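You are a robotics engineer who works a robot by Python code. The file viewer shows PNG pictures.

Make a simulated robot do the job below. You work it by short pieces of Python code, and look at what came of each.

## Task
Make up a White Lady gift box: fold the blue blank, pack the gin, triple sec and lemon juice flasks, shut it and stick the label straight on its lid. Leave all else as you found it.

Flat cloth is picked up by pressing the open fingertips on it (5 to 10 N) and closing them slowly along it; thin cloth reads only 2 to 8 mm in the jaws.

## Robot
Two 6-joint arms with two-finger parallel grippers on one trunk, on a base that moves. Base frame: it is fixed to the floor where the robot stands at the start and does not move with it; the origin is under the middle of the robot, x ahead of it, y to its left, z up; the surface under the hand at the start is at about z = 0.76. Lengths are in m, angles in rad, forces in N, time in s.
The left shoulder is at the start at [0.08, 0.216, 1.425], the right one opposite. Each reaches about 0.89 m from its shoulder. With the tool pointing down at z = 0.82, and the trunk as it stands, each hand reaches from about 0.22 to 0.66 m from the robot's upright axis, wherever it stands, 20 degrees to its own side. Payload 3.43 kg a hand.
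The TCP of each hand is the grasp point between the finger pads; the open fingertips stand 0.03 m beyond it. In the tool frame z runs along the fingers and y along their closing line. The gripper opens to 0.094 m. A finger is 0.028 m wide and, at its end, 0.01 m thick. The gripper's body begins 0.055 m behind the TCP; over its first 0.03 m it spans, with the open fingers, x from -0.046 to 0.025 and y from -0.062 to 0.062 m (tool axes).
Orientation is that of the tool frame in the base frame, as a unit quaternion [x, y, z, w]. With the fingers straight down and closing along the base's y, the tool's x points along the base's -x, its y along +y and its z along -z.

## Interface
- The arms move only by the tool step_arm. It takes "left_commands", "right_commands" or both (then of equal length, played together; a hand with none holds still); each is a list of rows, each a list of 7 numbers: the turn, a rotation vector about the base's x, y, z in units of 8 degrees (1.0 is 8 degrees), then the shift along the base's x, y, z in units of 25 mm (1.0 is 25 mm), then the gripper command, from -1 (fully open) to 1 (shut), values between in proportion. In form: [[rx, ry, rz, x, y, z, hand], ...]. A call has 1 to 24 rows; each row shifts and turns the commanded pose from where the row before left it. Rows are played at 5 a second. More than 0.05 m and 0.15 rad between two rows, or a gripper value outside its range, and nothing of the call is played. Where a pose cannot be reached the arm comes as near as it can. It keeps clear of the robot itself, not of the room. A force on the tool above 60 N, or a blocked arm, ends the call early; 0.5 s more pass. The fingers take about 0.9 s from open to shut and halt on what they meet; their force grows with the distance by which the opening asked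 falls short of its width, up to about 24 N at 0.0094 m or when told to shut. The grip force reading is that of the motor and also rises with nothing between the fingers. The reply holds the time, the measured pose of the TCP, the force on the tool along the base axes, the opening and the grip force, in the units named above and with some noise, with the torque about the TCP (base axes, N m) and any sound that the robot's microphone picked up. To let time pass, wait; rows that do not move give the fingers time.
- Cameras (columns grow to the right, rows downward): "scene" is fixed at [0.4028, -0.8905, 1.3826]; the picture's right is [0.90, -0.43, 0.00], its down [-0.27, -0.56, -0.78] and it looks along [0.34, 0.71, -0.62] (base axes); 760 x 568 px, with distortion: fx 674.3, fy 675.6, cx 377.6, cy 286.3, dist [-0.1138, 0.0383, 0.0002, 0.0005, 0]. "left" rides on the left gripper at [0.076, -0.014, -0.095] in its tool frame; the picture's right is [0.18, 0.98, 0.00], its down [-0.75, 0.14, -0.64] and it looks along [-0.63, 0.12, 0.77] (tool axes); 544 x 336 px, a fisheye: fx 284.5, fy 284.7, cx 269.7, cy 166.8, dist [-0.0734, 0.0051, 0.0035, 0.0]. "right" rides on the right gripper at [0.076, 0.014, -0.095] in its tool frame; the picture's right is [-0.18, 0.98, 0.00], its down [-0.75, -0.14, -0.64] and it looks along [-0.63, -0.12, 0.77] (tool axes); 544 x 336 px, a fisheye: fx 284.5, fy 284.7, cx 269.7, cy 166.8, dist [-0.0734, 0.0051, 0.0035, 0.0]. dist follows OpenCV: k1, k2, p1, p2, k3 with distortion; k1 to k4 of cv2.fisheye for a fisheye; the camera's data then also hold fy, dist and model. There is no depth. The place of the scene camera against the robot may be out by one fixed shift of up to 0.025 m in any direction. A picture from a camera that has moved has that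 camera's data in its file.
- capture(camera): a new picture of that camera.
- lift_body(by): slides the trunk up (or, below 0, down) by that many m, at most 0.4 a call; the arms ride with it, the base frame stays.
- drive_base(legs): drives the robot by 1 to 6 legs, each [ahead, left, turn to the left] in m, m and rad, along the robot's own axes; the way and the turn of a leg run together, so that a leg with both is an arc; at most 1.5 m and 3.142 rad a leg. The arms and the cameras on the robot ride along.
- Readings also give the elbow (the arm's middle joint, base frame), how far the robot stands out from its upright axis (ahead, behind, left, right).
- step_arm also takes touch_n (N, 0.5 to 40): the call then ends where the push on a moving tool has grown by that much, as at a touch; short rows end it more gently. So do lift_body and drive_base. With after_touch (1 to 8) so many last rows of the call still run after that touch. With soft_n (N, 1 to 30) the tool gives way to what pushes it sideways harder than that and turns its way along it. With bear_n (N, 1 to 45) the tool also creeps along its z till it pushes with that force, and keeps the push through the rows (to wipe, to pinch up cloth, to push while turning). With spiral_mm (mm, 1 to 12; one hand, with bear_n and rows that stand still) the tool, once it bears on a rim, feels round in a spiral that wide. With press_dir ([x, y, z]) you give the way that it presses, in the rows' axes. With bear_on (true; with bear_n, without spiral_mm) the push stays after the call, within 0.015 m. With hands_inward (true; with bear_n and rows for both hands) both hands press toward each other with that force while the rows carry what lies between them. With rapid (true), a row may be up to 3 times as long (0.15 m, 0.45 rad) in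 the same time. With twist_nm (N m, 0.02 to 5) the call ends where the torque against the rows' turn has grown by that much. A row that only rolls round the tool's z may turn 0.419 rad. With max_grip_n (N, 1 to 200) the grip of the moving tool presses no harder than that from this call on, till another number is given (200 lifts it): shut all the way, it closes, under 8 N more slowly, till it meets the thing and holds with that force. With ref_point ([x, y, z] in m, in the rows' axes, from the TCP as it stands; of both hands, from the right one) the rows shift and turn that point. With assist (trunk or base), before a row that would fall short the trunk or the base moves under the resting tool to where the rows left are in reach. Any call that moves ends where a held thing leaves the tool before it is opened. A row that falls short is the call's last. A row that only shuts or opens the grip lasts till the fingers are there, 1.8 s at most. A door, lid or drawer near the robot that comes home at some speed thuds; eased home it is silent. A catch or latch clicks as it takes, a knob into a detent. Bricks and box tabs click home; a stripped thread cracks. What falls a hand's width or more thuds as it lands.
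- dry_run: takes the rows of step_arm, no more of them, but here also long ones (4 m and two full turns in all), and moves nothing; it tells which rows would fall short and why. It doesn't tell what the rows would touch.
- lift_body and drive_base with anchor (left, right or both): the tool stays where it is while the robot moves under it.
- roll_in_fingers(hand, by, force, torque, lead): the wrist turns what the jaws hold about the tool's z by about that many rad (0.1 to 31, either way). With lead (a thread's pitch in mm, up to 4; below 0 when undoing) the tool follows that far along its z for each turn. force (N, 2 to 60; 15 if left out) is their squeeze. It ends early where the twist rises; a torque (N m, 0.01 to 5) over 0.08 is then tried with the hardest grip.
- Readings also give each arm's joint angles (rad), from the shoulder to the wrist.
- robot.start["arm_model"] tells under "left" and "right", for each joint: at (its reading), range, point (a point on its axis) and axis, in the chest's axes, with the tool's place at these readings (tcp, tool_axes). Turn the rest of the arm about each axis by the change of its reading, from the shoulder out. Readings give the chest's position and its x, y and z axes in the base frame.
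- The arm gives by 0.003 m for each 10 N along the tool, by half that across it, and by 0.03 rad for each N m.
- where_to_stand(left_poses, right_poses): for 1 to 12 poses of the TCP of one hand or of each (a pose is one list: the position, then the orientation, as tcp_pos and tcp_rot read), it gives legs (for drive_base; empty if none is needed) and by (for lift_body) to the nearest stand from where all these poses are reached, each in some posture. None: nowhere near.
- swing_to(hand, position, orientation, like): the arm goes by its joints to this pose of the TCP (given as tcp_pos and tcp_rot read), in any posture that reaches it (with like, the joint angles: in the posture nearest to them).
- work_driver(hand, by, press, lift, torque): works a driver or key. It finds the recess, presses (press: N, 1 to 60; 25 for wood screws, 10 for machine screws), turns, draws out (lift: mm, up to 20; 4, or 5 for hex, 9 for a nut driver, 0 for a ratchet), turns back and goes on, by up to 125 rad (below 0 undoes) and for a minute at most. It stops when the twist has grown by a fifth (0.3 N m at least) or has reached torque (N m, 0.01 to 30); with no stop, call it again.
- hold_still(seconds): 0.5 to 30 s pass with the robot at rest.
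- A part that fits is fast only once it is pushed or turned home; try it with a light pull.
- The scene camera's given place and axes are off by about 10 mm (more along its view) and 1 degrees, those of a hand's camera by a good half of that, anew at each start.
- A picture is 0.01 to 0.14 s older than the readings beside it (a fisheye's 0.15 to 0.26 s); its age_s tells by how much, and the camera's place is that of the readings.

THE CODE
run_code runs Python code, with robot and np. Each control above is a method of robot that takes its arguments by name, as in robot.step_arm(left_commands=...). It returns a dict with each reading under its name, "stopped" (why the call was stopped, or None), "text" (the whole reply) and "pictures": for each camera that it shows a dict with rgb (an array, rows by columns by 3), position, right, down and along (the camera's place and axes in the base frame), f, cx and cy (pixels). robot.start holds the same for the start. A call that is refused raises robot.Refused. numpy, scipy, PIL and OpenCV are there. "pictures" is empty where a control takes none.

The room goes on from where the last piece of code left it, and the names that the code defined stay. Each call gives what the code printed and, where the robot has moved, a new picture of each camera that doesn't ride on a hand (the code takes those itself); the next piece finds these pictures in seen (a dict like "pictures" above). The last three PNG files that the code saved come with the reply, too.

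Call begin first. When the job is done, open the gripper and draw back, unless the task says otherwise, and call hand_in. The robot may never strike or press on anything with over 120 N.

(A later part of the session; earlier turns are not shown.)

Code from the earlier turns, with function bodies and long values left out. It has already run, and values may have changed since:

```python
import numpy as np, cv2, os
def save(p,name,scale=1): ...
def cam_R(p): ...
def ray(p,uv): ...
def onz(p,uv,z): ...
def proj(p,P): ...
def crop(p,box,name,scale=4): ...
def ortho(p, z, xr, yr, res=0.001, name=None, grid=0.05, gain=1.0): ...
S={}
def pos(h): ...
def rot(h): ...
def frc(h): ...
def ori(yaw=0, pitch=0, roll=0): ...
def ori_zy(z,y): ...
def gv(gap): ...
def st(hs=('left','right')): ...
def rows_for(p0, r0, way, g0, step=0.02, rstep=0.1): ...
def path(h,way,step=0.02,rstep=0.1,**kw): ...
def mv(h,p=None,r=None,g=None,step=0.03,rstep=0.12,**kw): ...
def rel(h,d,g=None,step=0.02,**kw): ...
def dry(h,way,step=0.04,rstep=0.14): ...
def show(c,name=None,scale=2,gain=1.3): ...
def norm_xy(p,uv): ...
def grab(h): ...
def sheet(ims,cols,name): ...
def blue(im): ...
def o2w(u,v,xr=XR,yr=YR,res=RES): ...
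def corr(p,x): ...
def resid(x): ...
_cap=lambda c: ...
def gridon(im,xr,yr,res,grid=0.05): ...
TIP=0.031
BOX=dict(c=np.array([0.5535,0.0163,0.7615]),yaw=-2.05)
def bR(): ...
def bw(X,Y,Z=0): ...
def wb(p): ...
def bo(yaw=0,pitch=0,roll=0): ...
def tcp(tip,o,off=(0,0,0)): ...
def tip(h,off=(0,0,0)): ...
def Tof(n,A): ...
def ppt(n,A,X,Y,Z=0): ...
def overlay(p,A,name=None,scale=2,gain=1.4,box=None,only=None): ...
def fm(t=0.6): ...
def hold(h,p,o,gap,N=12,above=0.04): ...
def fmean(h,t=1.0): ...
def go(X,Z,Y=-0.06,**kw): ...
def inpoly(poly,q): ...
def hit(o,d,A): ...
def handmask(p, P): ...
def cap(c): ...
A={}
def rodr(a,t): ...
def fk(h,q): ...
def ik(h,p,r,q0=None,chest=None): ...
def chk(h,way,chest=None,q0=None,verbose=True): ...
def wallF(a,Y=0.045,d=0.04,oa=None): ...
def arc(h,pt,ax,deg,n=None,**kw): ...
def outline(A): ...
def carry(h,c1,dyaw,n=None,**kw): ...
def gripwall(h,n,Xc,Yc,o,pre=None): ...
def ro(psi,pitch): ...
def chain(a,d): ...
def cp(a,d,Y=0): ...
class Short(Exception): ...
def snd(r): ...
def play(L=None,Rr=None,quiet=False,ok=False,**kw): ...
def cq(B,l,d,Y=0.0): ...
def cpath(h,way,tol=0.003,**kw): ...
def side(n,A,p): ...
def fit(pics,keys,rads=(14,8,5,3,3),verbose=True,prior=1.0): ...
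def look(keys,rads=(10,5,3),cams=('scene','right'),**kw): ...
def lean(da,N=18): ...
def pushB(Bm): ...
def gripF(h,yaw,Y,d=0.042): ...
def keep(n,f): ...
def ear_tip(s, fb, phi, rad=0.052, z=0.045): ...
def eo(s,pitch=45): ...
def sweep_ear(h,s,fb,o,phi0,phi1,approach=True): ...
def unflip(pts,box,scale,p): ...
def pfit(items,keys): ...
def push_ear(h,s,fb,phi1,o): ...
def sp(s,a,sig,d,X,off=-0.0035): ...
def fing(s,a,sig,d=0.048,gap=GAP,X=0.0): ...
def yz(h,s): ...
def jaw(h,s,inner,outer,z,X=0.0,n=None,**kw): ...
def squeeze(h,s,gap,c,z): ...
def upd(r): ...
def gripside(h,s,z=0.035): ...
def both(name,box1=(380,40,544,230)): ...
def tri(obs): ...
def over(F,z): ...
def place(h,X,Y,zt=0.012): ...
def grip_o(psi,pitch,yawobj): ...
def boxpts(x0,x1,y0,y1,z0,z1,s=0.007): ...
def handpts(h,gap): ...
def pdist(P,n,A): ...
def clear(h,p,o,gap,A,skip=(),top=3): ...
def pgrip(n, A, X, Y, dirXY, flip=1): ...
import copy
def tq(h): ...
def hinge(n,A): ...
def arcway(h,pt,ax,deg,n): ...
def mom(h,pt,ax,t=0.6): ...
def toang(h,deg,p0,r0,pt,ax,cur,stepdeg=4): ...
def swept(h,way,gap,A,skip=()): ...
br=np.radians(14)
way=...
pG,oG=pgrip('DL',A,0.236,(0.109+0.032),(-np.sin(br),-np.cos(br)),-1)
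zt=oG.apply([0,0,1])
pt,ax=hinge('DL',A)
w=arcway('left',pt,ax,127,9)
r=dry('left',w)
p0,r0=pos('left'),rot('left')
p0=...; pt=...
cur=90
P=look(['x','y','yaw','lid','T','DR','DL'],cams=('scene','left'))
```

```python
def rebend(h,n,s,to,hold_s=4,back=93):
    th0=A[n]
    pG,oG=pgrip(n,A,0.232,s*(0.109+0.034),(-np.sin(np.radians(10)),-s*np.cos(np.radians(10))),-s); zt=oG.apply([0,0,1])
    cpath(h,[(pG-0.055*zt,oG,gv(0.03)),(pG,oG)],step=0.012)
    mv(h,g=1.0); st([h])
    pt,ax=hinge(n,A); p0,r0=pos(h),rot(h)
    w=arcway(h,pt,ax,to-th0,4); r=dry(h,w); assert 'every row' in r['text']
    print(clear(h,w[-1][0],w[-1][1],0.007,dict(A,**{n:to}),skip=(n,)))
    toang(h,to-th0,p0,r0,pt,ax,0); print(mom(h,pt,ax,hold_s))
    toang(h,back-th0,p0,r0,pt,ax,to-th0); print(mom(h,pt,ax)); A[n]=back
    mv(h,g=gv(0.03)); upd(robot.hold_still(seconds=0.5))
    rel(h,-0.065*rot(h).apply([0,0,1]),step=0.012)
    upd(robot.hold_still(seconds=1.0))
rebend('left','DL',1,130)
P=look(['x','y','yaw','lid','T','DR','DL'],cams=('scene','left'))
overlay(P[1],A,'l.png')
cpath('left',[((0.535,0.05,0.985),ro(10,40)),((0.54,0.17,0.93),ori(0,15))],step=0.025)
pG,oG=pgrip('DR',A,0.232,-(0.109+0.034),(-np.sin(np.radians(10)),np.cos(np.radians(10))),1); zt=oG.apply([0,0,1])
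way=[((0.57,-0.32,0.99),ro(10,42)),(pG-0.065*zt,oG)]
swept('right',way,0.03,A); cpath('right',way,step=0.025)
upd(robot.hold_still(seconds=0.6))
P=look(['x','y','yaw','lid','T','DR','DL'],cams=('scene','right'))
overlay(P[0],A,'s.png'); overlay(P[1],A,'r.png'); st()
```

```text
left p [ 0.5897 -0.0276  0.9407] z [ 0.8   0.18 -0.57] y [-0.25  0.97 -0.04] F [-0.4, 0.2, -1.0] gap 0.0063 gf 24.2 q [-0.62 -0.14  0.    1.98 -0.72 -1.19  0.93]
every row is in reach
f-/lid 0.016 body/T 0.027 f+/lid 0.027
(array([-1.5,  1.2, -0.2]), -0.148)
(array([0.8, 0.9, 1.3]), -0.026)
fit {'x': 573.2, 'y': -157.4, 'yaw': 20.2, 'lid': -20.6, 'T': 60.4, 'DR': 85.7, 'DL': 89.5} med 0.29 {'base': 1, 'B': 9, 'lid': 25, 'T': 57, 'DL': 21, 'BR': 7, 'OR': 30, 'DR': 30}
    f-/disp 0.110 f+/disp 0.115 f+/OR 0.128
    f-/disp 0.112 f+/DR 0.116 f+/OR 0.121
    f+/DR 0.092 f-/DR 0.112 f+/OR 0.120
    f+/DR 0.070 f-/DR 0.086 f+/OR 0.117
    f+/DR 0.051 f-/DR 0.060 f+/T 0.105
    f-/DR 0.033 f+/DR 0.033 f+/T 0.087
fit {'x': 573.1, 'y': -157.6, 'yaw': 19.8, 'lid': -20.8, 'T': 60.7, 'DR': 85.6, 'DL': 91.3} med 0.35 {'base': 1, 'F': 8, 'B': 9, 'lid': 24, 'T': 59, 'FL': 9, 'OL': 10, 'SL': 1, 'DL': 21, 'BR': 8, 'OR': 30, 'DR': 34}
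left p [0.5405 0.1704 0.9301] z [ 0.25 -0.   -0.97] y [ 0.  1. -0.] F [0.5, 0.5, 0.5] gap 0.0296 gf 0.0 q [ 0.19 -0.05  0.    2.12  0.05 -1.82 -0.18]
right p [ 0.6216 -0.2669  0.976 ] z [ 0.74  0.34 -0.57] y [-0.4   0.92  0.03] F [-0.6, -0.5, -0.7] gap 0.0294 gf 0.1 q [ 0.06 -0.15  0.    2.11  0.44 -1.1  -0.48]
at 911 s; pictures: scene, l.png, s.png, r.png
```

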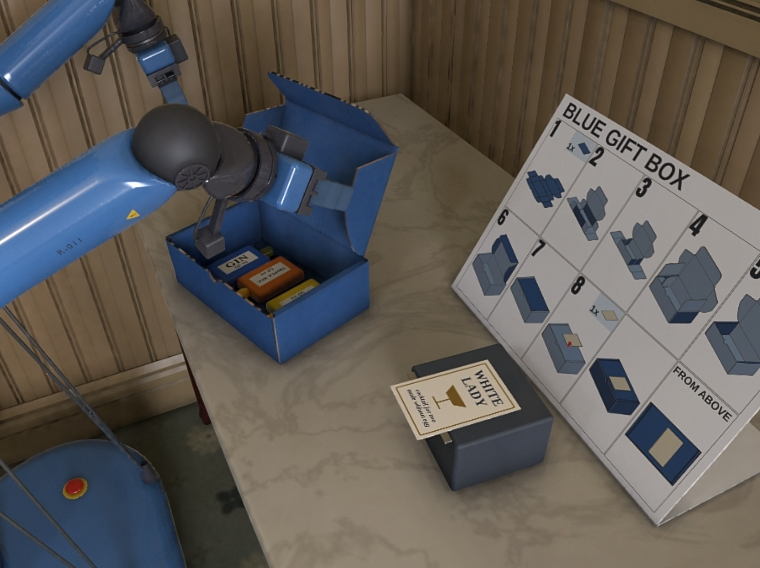

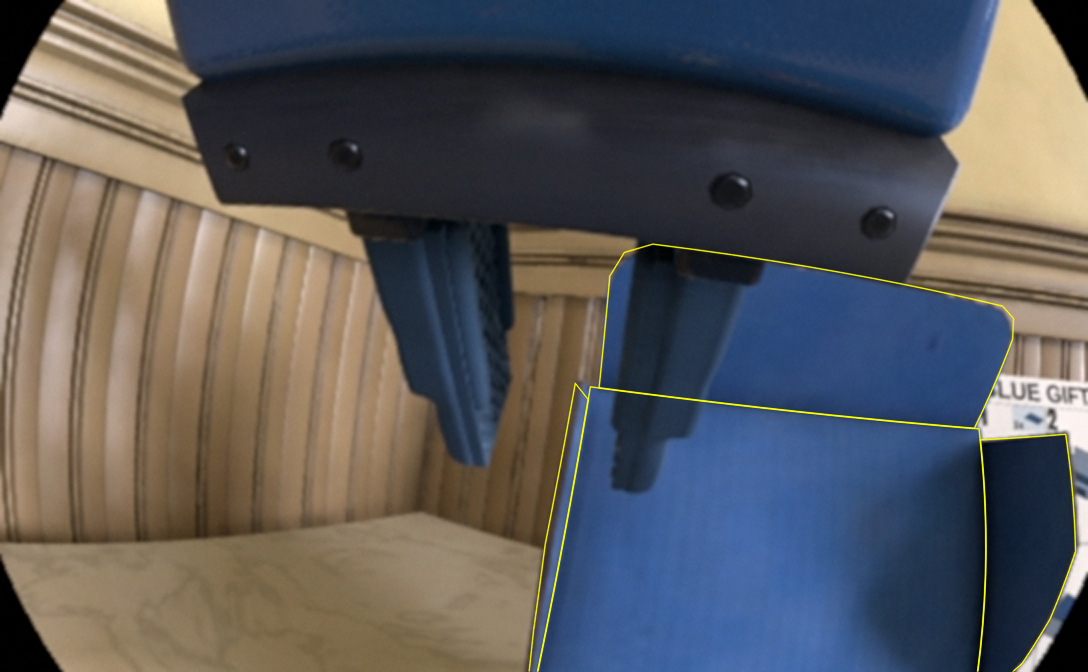

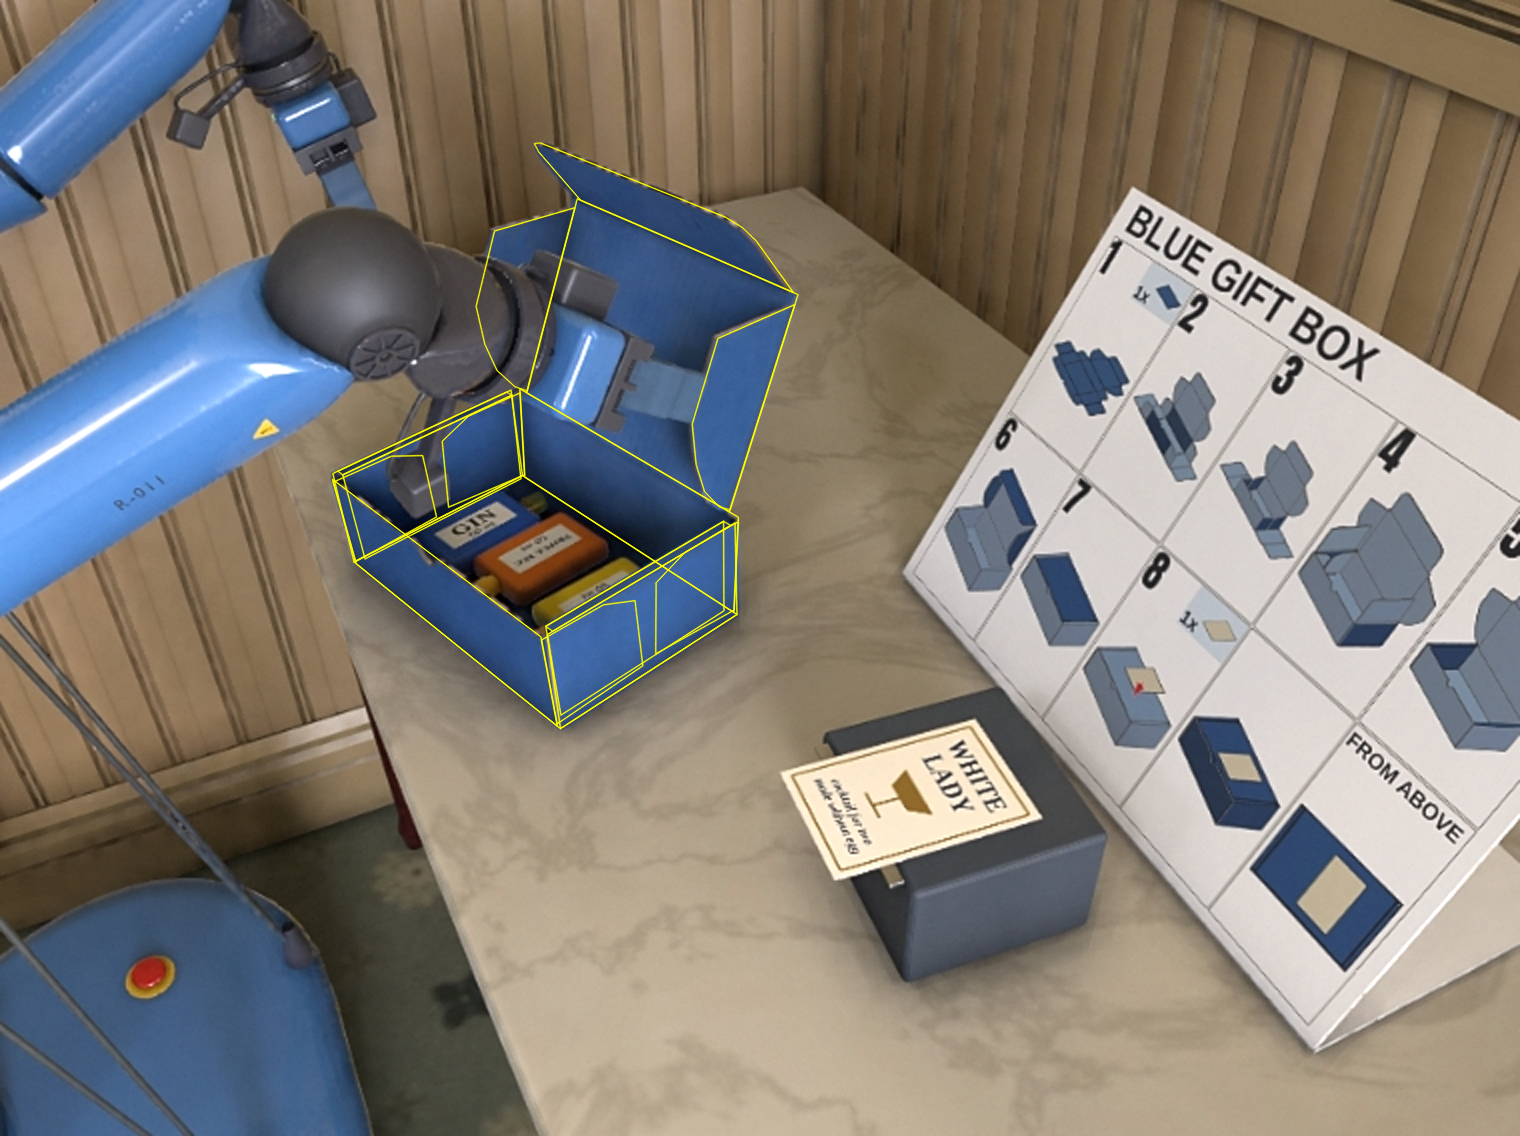

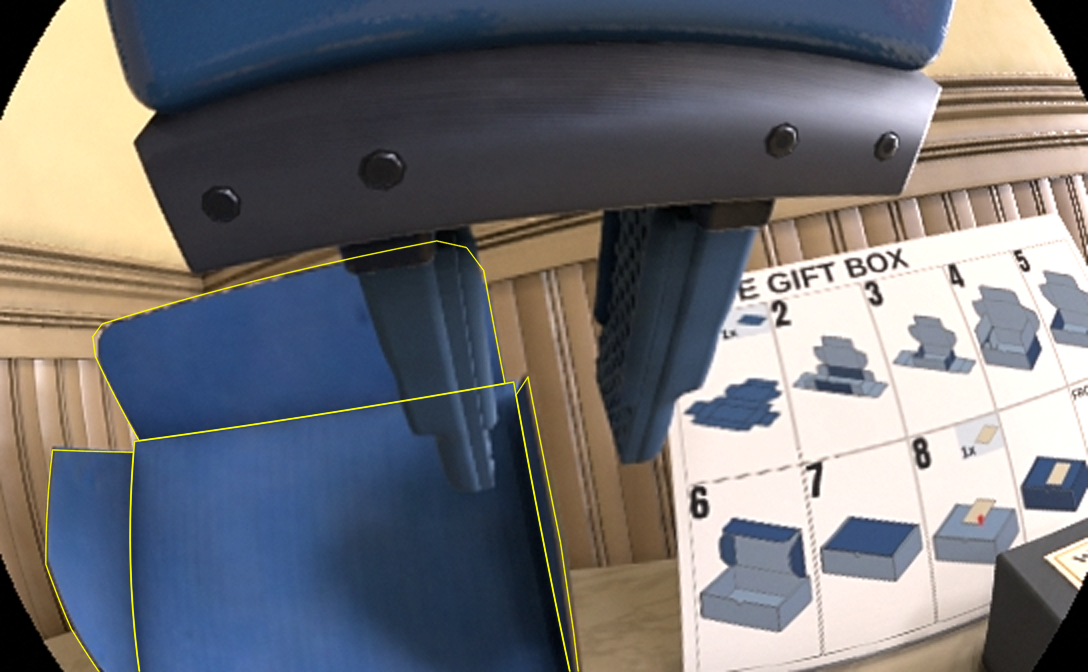

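```python
rebend('right','DR',-1,131)
P=look(['x','y','yaw','lid','T','DR','DL'],cams=('scene','right'))
overlay(P[0],A,'s.png'); overlay(P[1],A,'r.png'); st()
```

```text
right p [ 0.6669 -0.2439  0.9409] z [ 0.74  0.35 -0.58] y [-0.41  0.91  0.04] F [0.2, -1.2, 0.8] gap 0.0066 gf 23.4 q [-0.01 -0.04  0.    1.9   0.42 -0.99 -0.46]
every row is in reach
f+/lid 0.016 body/T 0.026 f-/lid 0.027
(array([ 0.3, -1.1,  1.7]), -0.128)
(array([0.7, 0.3, 6. ]), -0.034)
fit {'x': 574.3, 'y': -154.5, 'yaw': 19.7, 'lid': -19.3, 'T': 59.4, 'DR': 93.8, 'DL': 91.0} med 0.34 {'base': 1, 'F': 6, 'B': 9, 'lid': 24, 'T': 49, 'FL': 6, 'OL': 7, 'DL': 18, 'BR': 8, 'OR': 30, 'DR': 32}
left p [0.5403 0.1699 0.9298] z [ 0.25 -0.   -0.97] y [ 0.  1. -0.] F [-0.3, 0.1, 0.2] gap 0.0296 gf 0.0 q [ 0.19 -0.05  0.    2.12  0.05 -1.82 -0.17]
right p [ 0.6125 -0.252   0.9769] z [ 0.78  0.24 -0.58] y [-0.3   0.95 -0.01] F [-1.0, 0.0, 0.5] gap 0.0295 gf 0.1 q [-0.07 -0.19  0.    2.15  0.21 -1.03 -0.26]
at 927 s; pictures: scene, s.png, r.png
```

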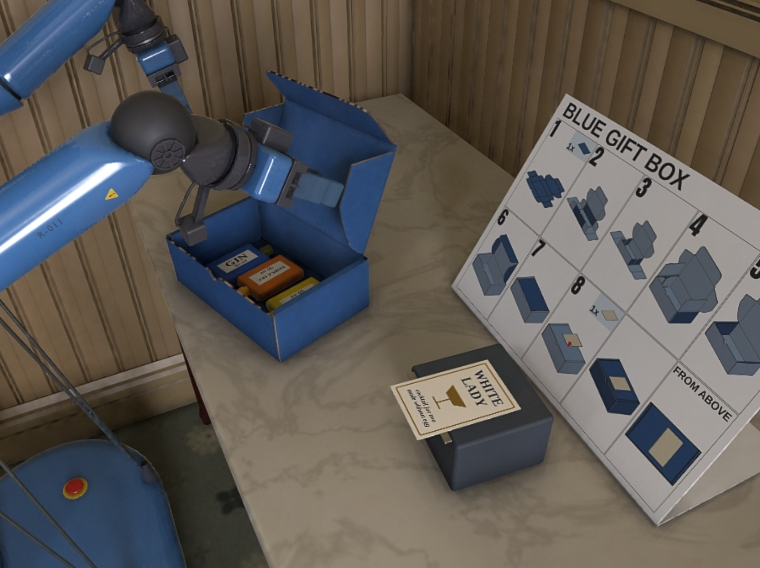

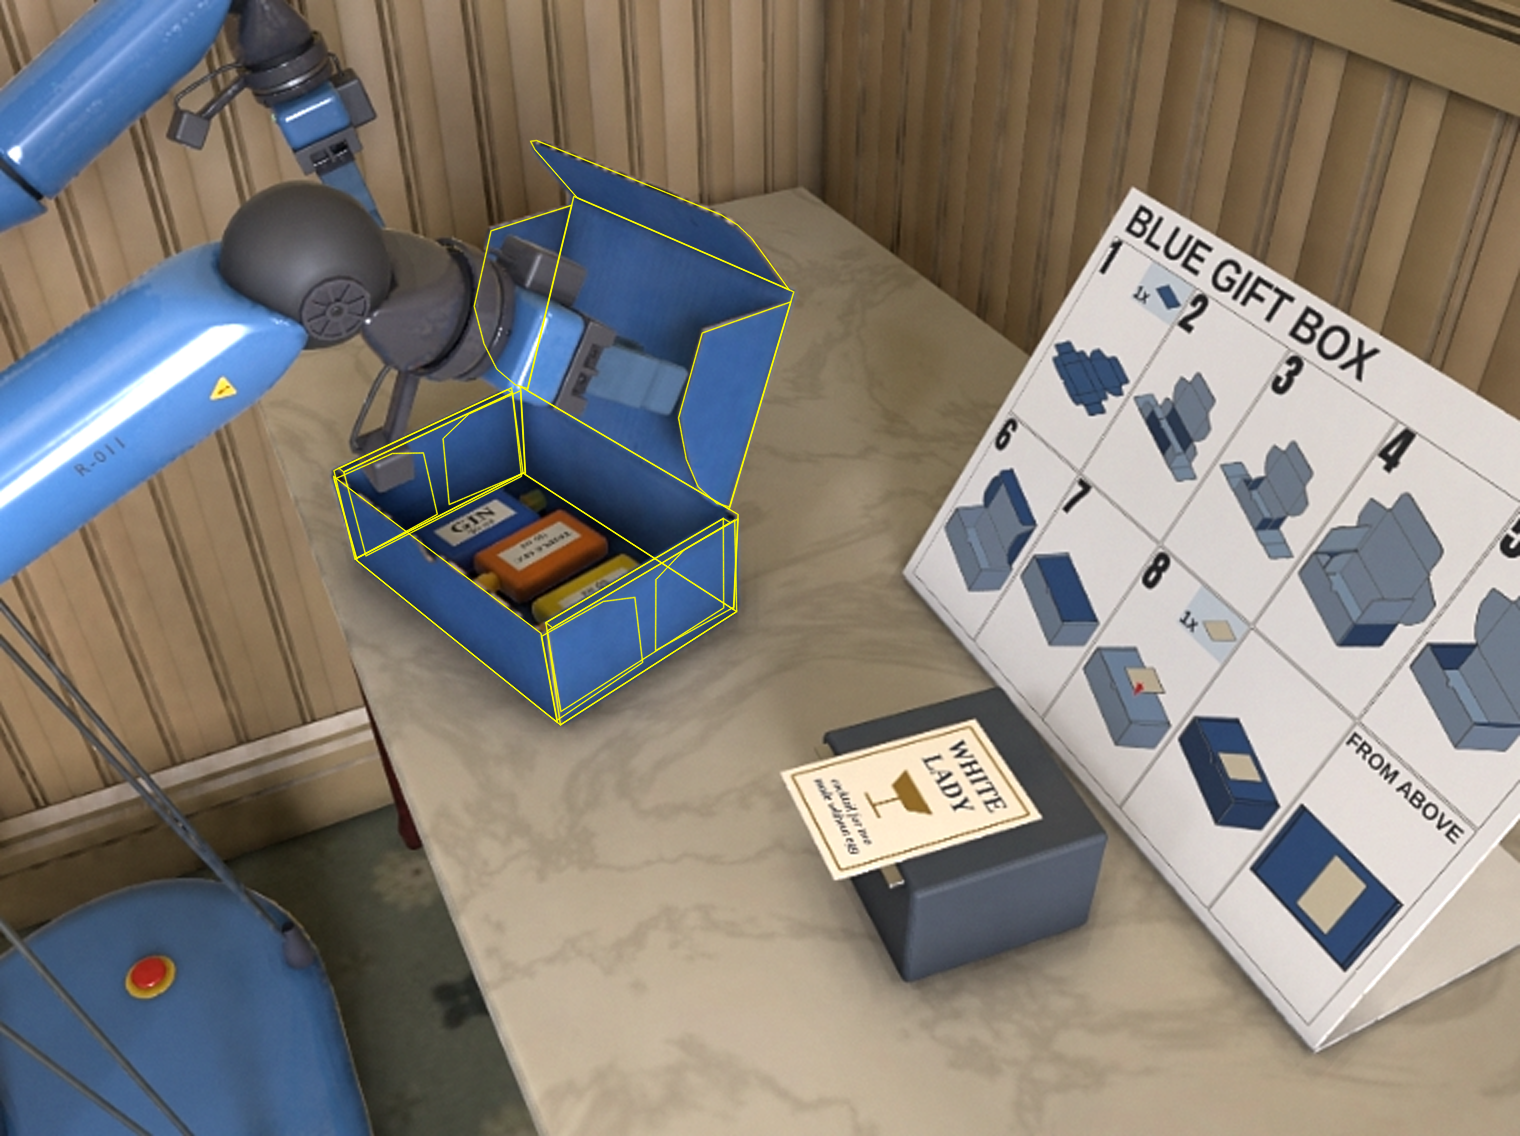

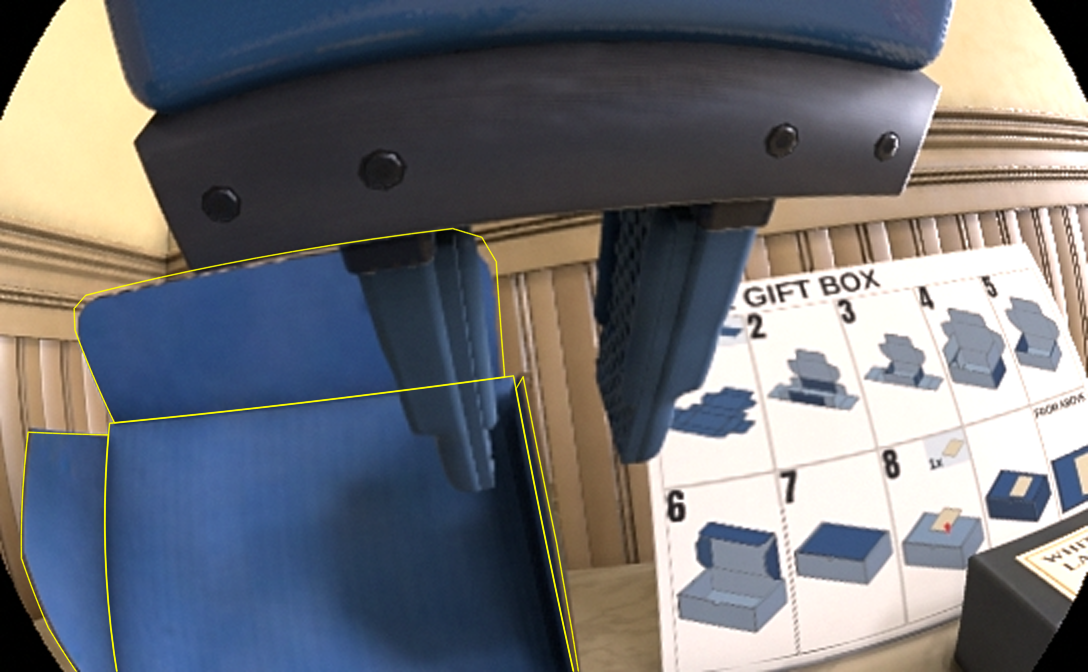

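```python
oF=bo(-90,90-A['F'],0)
pF=tcp(ppt('F',A,-0.077-0.105,0),oF)
way=[((0.55,-0.24,0.965),ro(0,35),gv(0.04)),((0.515,-0.20,0.915),ori(-40,12)),(pF,oF)]
chk('right',way); swept('right',way,0.04,A)
B0=copy.deepcopy(BOX); BOX['c']=np.array([0.585,-0.03,0.7607]); BOX['yaw']=90
o_=bo(-90,2,0); chk('right',[(tcp(ppt('F',A,-0.077-0.042,0),o_),o_)]); print(clear('left',pos('left'),rot('left'),0.03,A)); BOX.update(B0)
```

```text
[ 0.55  -0.24   0.965] q [-0.31 -0.18  2.26 -0.17 -1.49  0.27] err 0.000 elbow [ 0.15 -0.33  1.01] wrist [ 0.43 -0.24  1.13]
[ 0.515 -0.2    0.915] q [-0.39 -0.06  2.09 -0.08 -1.83  1.06] err 0.000 elbow [ 0.19 -0.31  1.01] wrist [ 0.47 -0.2   1.12]
[ 0.497 -0.182  0.897] q [-0.41 -0.01  1.99 -0.   -1.94  1.64] err 0.000 elbow [ 0.21 -0.31  1.01] wrist [ 0.49 -0.18  1.1 ]
    f-/DR 0.049 f+/DR 0.050 f-/OR 0.104
    f-/DR 0.065 f+/DR 0.065 f-/OR 0.099
    f+/DR 0.082 f-/DR 0.083 f-/OR 0.096
    f-/F 0.077 f-/OR 0.085 f+/F 0.088
    f-/F 0.060 f+/F 0.072 f-/OR 0.081
    f-/F 0.046 f+/F 0.056 f-/OR 0.082
    f-/F 0.042 f+/F 0.050 f-/OR 0.091
    f-/F 0.038 f+/F 0.043 body/DR 0.097
    f+/F 0.036 f-/F 0.036 body/DR 0.096
[ 0.585 -0.11   0.834] q [-0.46  0.28  1.42  0.03 -1.68  0.47] err 0.000 elbow [ 0.3  -0.26  1.03] wrist [ 0.58 -0.12  1.04]
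body/T 0.000 body/lid 0.006 f-/T 0.024
at 927 s; pictures: none, as the robot has not moved
```

```python
cpath('left',[((0.53,0.255,0.95),ori(0,18),1.0)],step=0.025)
cpath('right',way,step=0.02)
cpath('right',[(tcp(ppt('F',A,-0.077-0.04,0),oF),oF)],step=0.012)
mv('right',g=gv(0.0)); st(['right'])
carry('right',np.array([0.59,-0.085]),35,step=0.012); st(['right'])
carry('right',np.array([0.585,-0.03]),90-BOX['yaw'],step=0.012); st(['right'])
mv('right',g=gv(0.04)); upd(robot.hold_still(seconds=0.5))
rel('right',(0,-0.002,0.06),step=0.012)
cpath('right',[((0.56,-0.22,0.92),ori(0,12))],step=0.025)
upd(robot.hold_still(seconds=0.6))
P=look(['x','y','yaw','lid','T'],cams=('scene','right','left'))
overlay(P[0],A,'s.png'); overlay(P[1],A,'r.png');overlay(P[2],A,'l.png'); st()
```

```text
right p [ 0.4989 -0.1821  0.8319] z [ 0.03  0.01 -1.  ] y [0.94 0.34 0.03] F [0.0, -0.1, -0.2] gap 0.0073 gf 23.3 q [-0.4  -0.04  0.    1.81  0.   -1.74  1.64]
right p [ 0.5445 -0.1497  0.8301] z [ 0.02  0.03 -1.  ] y [0.58 0.81 0.03] F [0.2, -1.5, 0.6] gap 0.0072 gf 24.1 q [-0.42  0.12  0.    1.64  0.02 -1.72  1.05]
right p [ 0.5843 -0.1091  0.8303] z [-0.01  0.04 -1.  ] y [0.01 1.   0.04] F [0.6, -0.4, 1.7] gap 0.0072 gf 23.9 q [-0.46  0.28  0.    1.42  0.04 -1.68  0.47]
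fit {'x': 584.9, 'y': -32.1, 'yaw': 89.6, 'lid': -21.0, 'T': 58.7} med 0.34 {'base': 2, 'B': 12, 'lid': 10, 'T': 12, 'OL': 23, 'BR': 11, 'OR': 69, 'SR': 42, 'DR': 49, 'F': 8, 'FR': 9}
left p [0.5282 0.2554 0.95  ] z [ 0.32  0.01 -0.95] y [-0.    1.    0.01] F [0.5, 0.2, -0.1] gap 0.0 gf 18.8 q [ 0.47 -0.02  0.    2.14  0.14 -1.83 -0.41]
right p [ 0.5593 -0.2195  0.9182] z [ 0.21  0.   -0.98] y [-0.  1.  0.] F [-0.1, -0.3, 0.7] gap 0.0402 gf 0.1 q [-0.29  0.04  0.    1.99 -0.06 -1.83  0.27]
at 944 s; pictures: scene, s.png, r.png, l.png
```

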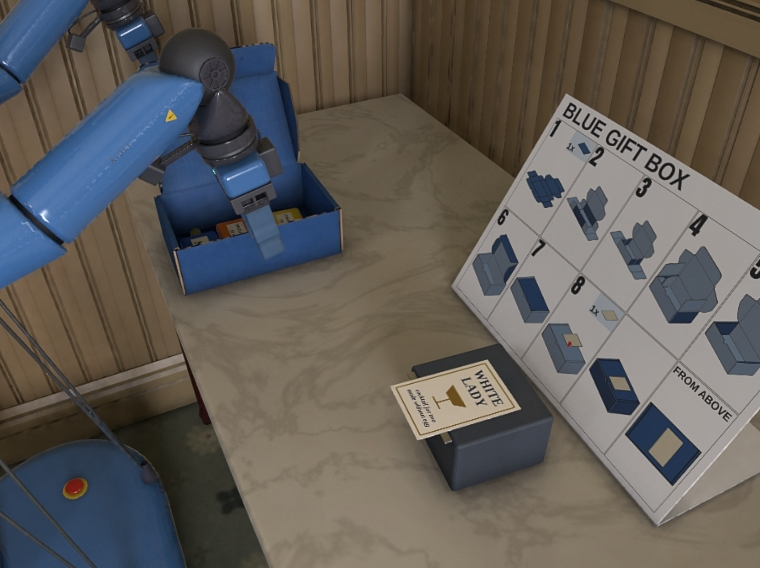

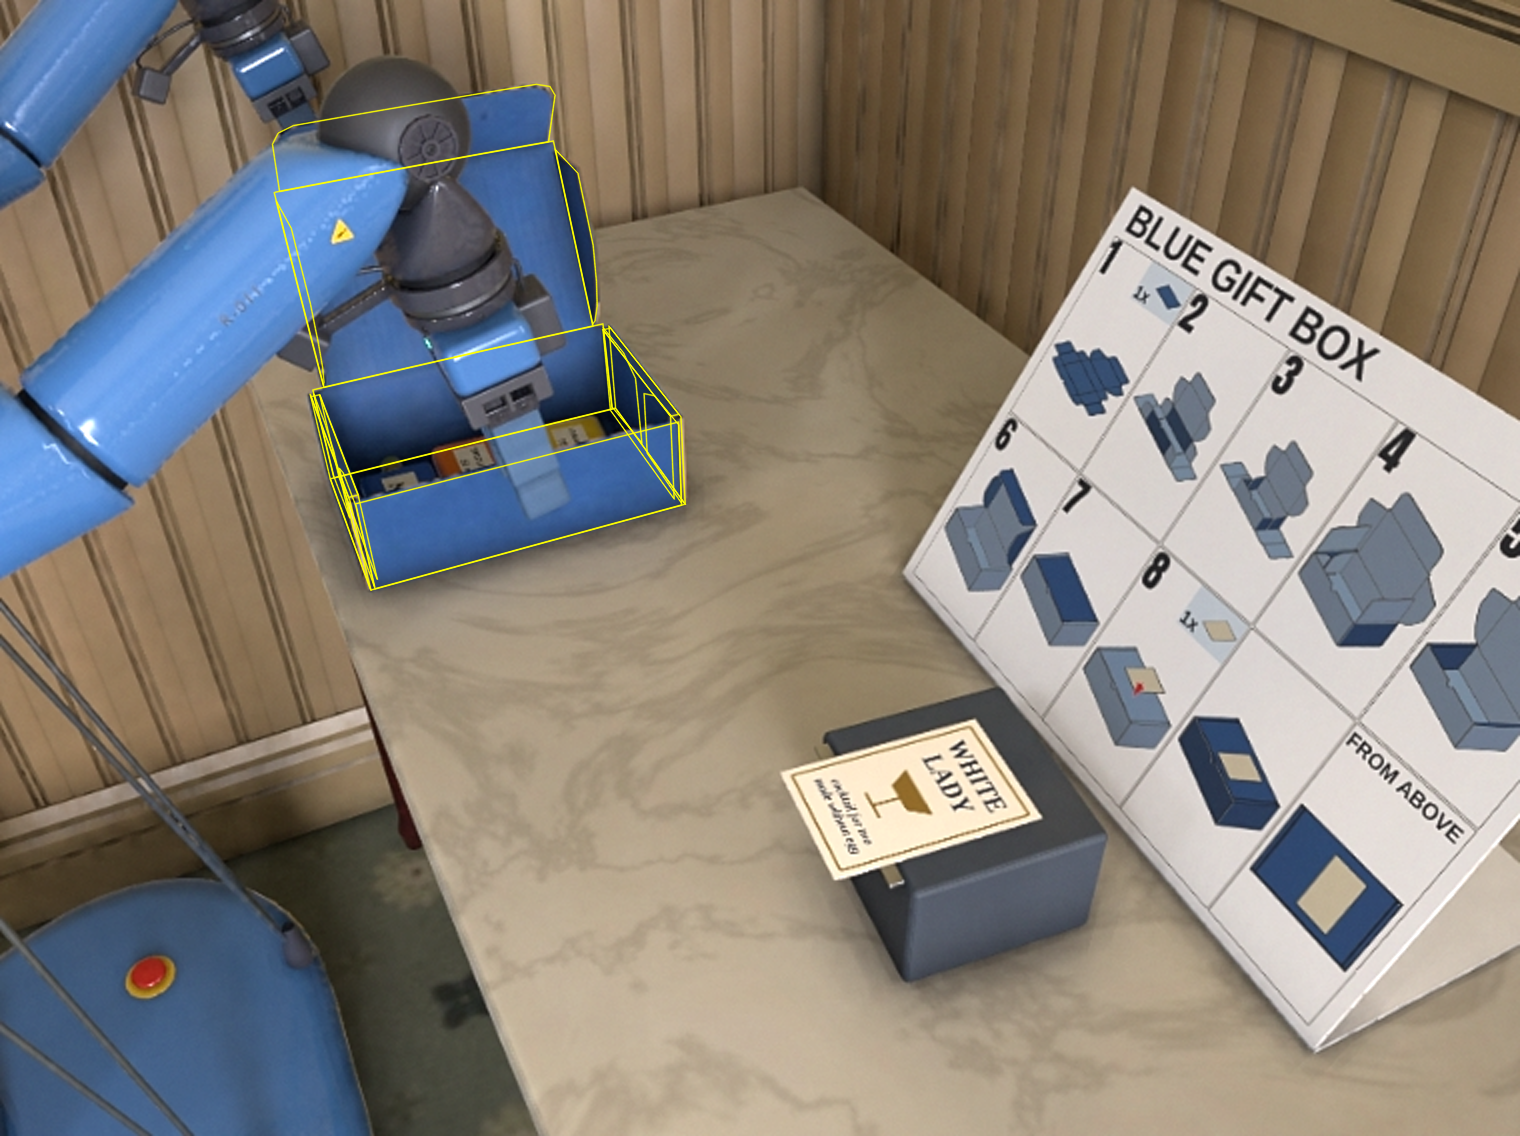

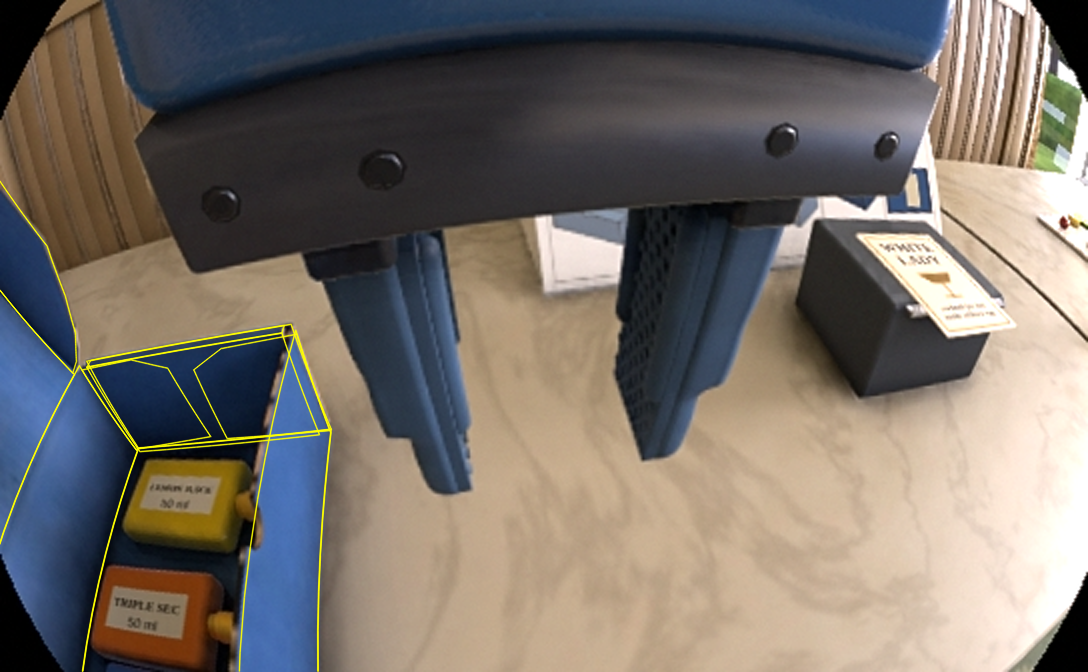

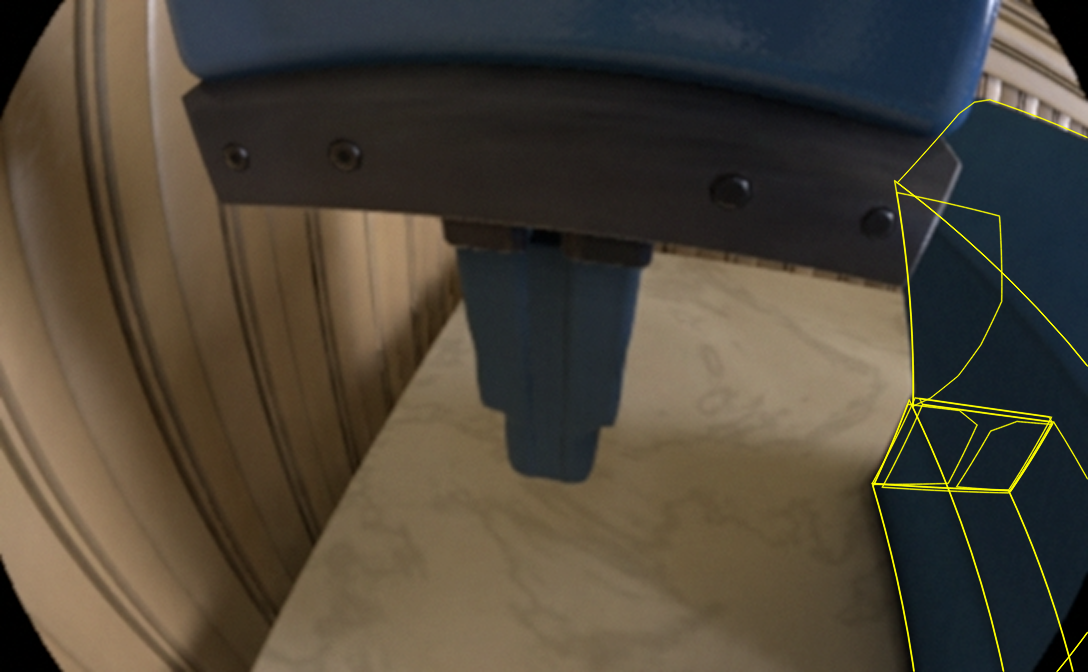

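```python
def AA(phi,T): return dict(A,lid=phi-A['B'],T=T)
def Tpt(phi,T,l,off,Y=0.0): return ppt('T',AA(phi,T),0.3025+l,Y,-off)
def s1(phi,T,l=0.024,gapoff=0.0):
    a=np.interp(phi,[64,100,150],[58,72,88]); n=phi+T-90
    o=ori(0,np.interp(phi,[64,150],[14,6]),-(90-a))
    off=0.0035+0.012*abs(np.sin(np.radians(a-n)))+0.002+gapoff
    return tcp(Tpt(phi,T,l,off),o),o
phi0=A['B']+A['lid']; print(phi0)
W=[(phi0,59),(80,62),(100,66),(120,67),(135,67),(150,67)]
way=[s1(phi0,59,gapoff=0.03)]+[s1(*w) for w in W]
chk('left',way)
for w,x in zip([W[0]]+W,way): print(w,clear('left',x[0],x[1],0.0,AA(*w)),'|',clear('right',pos('right'),rot('right'),0.04,AA(*w),top=1))
swept('left',way[:1],0,A)
```

```text
64.45994775972258
[0.579 0.151 1.039] q [ 0.4   0.22  2.07  0.73 -1.98  0.12] err 0.054 elbow [0.29 0.16 1.03] wrist [0.53 0.26 1.21]
[0.579 0.126 1.023] q [ 0.33  0.17  2.07  0.69 -1.98  0.13] err 0.029 elbow [0.27 0.14 1.02] wrist [0.53 0.23 1.19]
[0.579 0.076 1.032] q [ 0.15  0.18  2.14  0.54 -1.98  0.23] err 0.038 elbow [0.28 0.13 1.02] wrist [0.53 0.16 1.21]
[0.579 0.013 1.025] q [-0.1   0.2   2.13  0.33 -1.98  0.33] err 0.038 elbow [0.29 0.1  1.03] wrist [0.54 0.08 1.22]
[ 0.58  -0.042  1.002] q [-0.29  0.23  2.03  0.16 -1.98  0.4 ] err 0.025 elbow [0.29 0.08 1.03] wrist [ 0.55 -0.    1.2 ]
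[ 0.581 -0.076  0.975] q [-0.41  0.25  1.91  0.06 -1.98  0.45] err 0.006 elbow [0.29 0.06 1.03] wrist [ 0.55 -0.05  1.18]
[ 0.581 -0.103  0.939] q [-0.5   0.27  1.76 -0.02 -1.92  0.49] err 0.000 elbow [0.3  0.05 1.03] wrist [ 0.56 -0.1   1.14]
(np.float64(64.45994775972258), 59) f-/T 0.034 f+/T 0.038 f+/lid 0.044 | f+/F 0.093
(np.float64(64.45994775972258), 59) f-/T 0.004 f+/T 0.008 f+/lid 0.019 | f+/F 0.093
(80, 62) f-/T 0.004 f+/T 0.006 f+/lid 0.016 | f+/F 0.093
(100, 66) f+/T 0.004 f-/T 0.005 f+/lid 0.015 | f+/F 0.093
(120, 67) f+/T 0.005 f-/T 0.008 f+/lid 0.016 | body/T 0.065
(135, 67) f+/T 0.006 f-/T 0.011 f+/lid 0.016 | f+/T 0.062
(150, 67) f+/T 0.006 f-/T 0.013 f+/lid 0.017 | f+/T 0.058
    body/T 0.079 wrist/wall 0.083 body/lid 0.083
    f-/T 0.052 f-/lid 0.052 f+/T 0.060
    f-/T 0.034 f+/T 0.038 f+/lid 0.044
at 944 s; pictures: none, as the robot has not moved
```

```python
ch=np.array(S['chest position'])+[0,0,0.09]
chk('left',way,chest=ch)
oB=ori(0,0,-28); pB=tcp(bw(0.077+0.0045+0.0035+0.0106,0,0.055),oB); chk('left',[(pB,oB)],chest=ch)
o=ori(0,0,12)
chk('right',[(tcp(bw(0.015,0,0.225),o),o),(tcp(bw(-0.03,0,0.11),o),o),(tcp(bw(-0.05,0,0.075),o),o)],chest=ch)
r=upd(robot.lift_body(by=0.09)); print(r['stopped'],S['chest position']); st()
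```

```text
[0.579 0.151 1.039] q [ 0.39  0.11  1.9   0.64 -1.9  -0.07] err 0.000 elbow [0.25 0.14 1.11] wrist [0.53 0.26 1.21]
[0.579 0.126 1.023] q [ 0.33  0.07  1.89  0.62 -1.83 -0.05] err 0.000 elbow [0.24 0.13 1.1 ] wrist [0.53 0.23 1.19]
[0.579 0.076 1.032] q [ 0.14  0.06  1.97  0.49 -1.83  0.08] err 0.000 elbow [0.24 0.12 1.1 ] wrist [0.53 0.16 1.21]
[0.579 0.013 1.025] q [-0.1   0.08  1.97  0.3  -1.81  0.23] err 0.000 elbow [0.24 0.1  1.1 ] wrist [0.54 0.08 1.22]
[ 0.58  -0.042  1.002] q [-0.29  0.12  1.86  0.15 -1.77  0.36] err 0.000 elbow [0.26 0.09 1.11] wrist [ 0.55 -0.    1.2 ]
[ 0.581 -0.076  0.975] q [-0.41  0.16  1.73  0.06 -1.72  0.43] err 0.000 elbow [0.27 0.07 1.11] wrist [ 0.55 -0.05  1.18]
[ 0.581 -0.103  0.939] q [-0.5   0.22  1.55 -0.02 -1.66  0.5 ] err 0.000 elbow [0.28 0.06 1.12] wrist [ 0.56 -0.1   1.14]
[0.586 0.078 0.843] q [ 0.15  0.19  1.21  0.48 -1.49 -0.22] err 0.000 elbow [0.28 0.13 1.11] wrist [0.59 0.17 1.02]
[ 0.585 -0.024  1.016] q [-0.56  0.38  1.55  0.18 -1.81  0.61] err 0.000 elbow [ 0.32 -0.23  1.14] wrist [ 0.59 -0.07  1.22]
[ 0.585 -0.069  0.901] q [-0.48  0.28  1.33  0.19 -1.51  0.47] err 0.000 elbow [ 0.3  -0.26  1.13] wrist [ 0.58 -0.11  1.1 ]
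[ 0.585 -0.089  0.866] q [-0.44  0.27  1.24  0.19 -1.42  0.42] err 0.000 elbow [ 0.3  -0.26  1.12] wrist [ 0.58 -0.13  1.07]
None [0.0993, -0.105, 1.461]
left p [0.5288 0.2553 1.0396] z [ 0.31  0.01 -0.95] y [-0.    1.    0.01] F [-0.3, 0.8, -0.2] gap 0.0 gf 18.7 q [ 0.47 -0.02  0.    2.14  0.14 -1.83 -0.41]
right p [ 0.5583 -0.2191  1.0073] z [ 0.21  0.   -0.98] y [-0.  1.  0.] F [-0.1, -0.4, -0.3] gap 0.0402 gf 0.1 q [-0.29  0.04  0.    1.99 -0.06 -1.83  0.27]
at 946 s; pictures: scene
```

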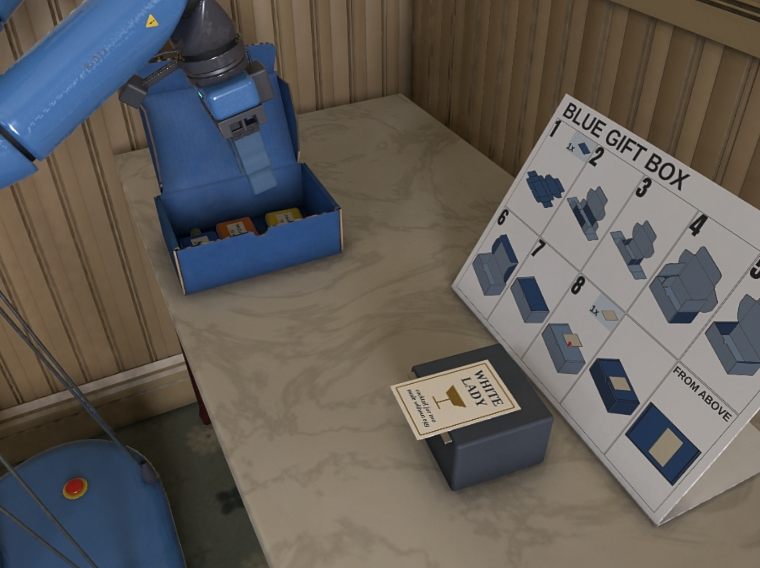

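```python
cpath('right',[((0.55,-0.28,0.93),ori(0,12,18))],step=0.025)
cpath('left',way[:1],step=0.02)
cpath('left',[s1(phi0,59)],step=0.008)
def Tof_phi(phi): return np.interp(phi,[w[0] for w in W],[w[1] for w in W])
cur=phi0
def push1(to):
    global cur
    ph=np.linspace(cur,to,max(2,int(abs(to-cur)/3)+1))[1:]
    r=path('left',[s1(p_,Tof_phi(p_)) for p_ in ph],touch_n=6,ok=True); cur=to
    print(to,r['stopped'],fmean('left',0.6))
push1(85); push1(105); push1(120)
A['lid']=cur-A['B']; A['T']=67
P=look(['x','y','yaw','lid','T'],cams=('scene','right','left'))
overlay(P[0],A,'s.png'); overlay(P[1],A,'r.png');overlay(P[2],A,'l.png'); st()
```

```text
85 None [-0.4  1.3  1.6]
105 None [-0.5 -0.1  2.3]
120 None [-1.4 -0.2  3.7]
fit {'x': 585.0, 'y': -35.5, 'yaw': 89.1, 'lid': 31.8, 'T': 69.7} med 0.63 {'base': 2, 'lid': 48, 'T': 45, 'OL': 11, 'OR': 52, 'SR': 28, 'DR': 37, 'F': 6, 'FR': 6, 'B': 27}
left p [ 0.5805 -0.0404  1.0031] z [ 0.16 -0.2  -0.97] y [-0.    0.98 -0.2 ] F [-1.4, -0.2, 3.7] gap 0.0 gf 18.9 q [-0.29  0.12  0.    1.87  0.15 -1.78  0.36]
right p [ 0.5494 -0.2797  0.9314] z [ 0.21  0.3  -0.93] y [0.01 0.95 0.31] F [0.2, 0.0, -0.2] gap 0.0402 gf 0.1 q [ 0.06 -0.08  0.    1.84  0.32 -1.56  0.01]
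at 960 s; pictures: scene, s.png, r.png, l.png
```

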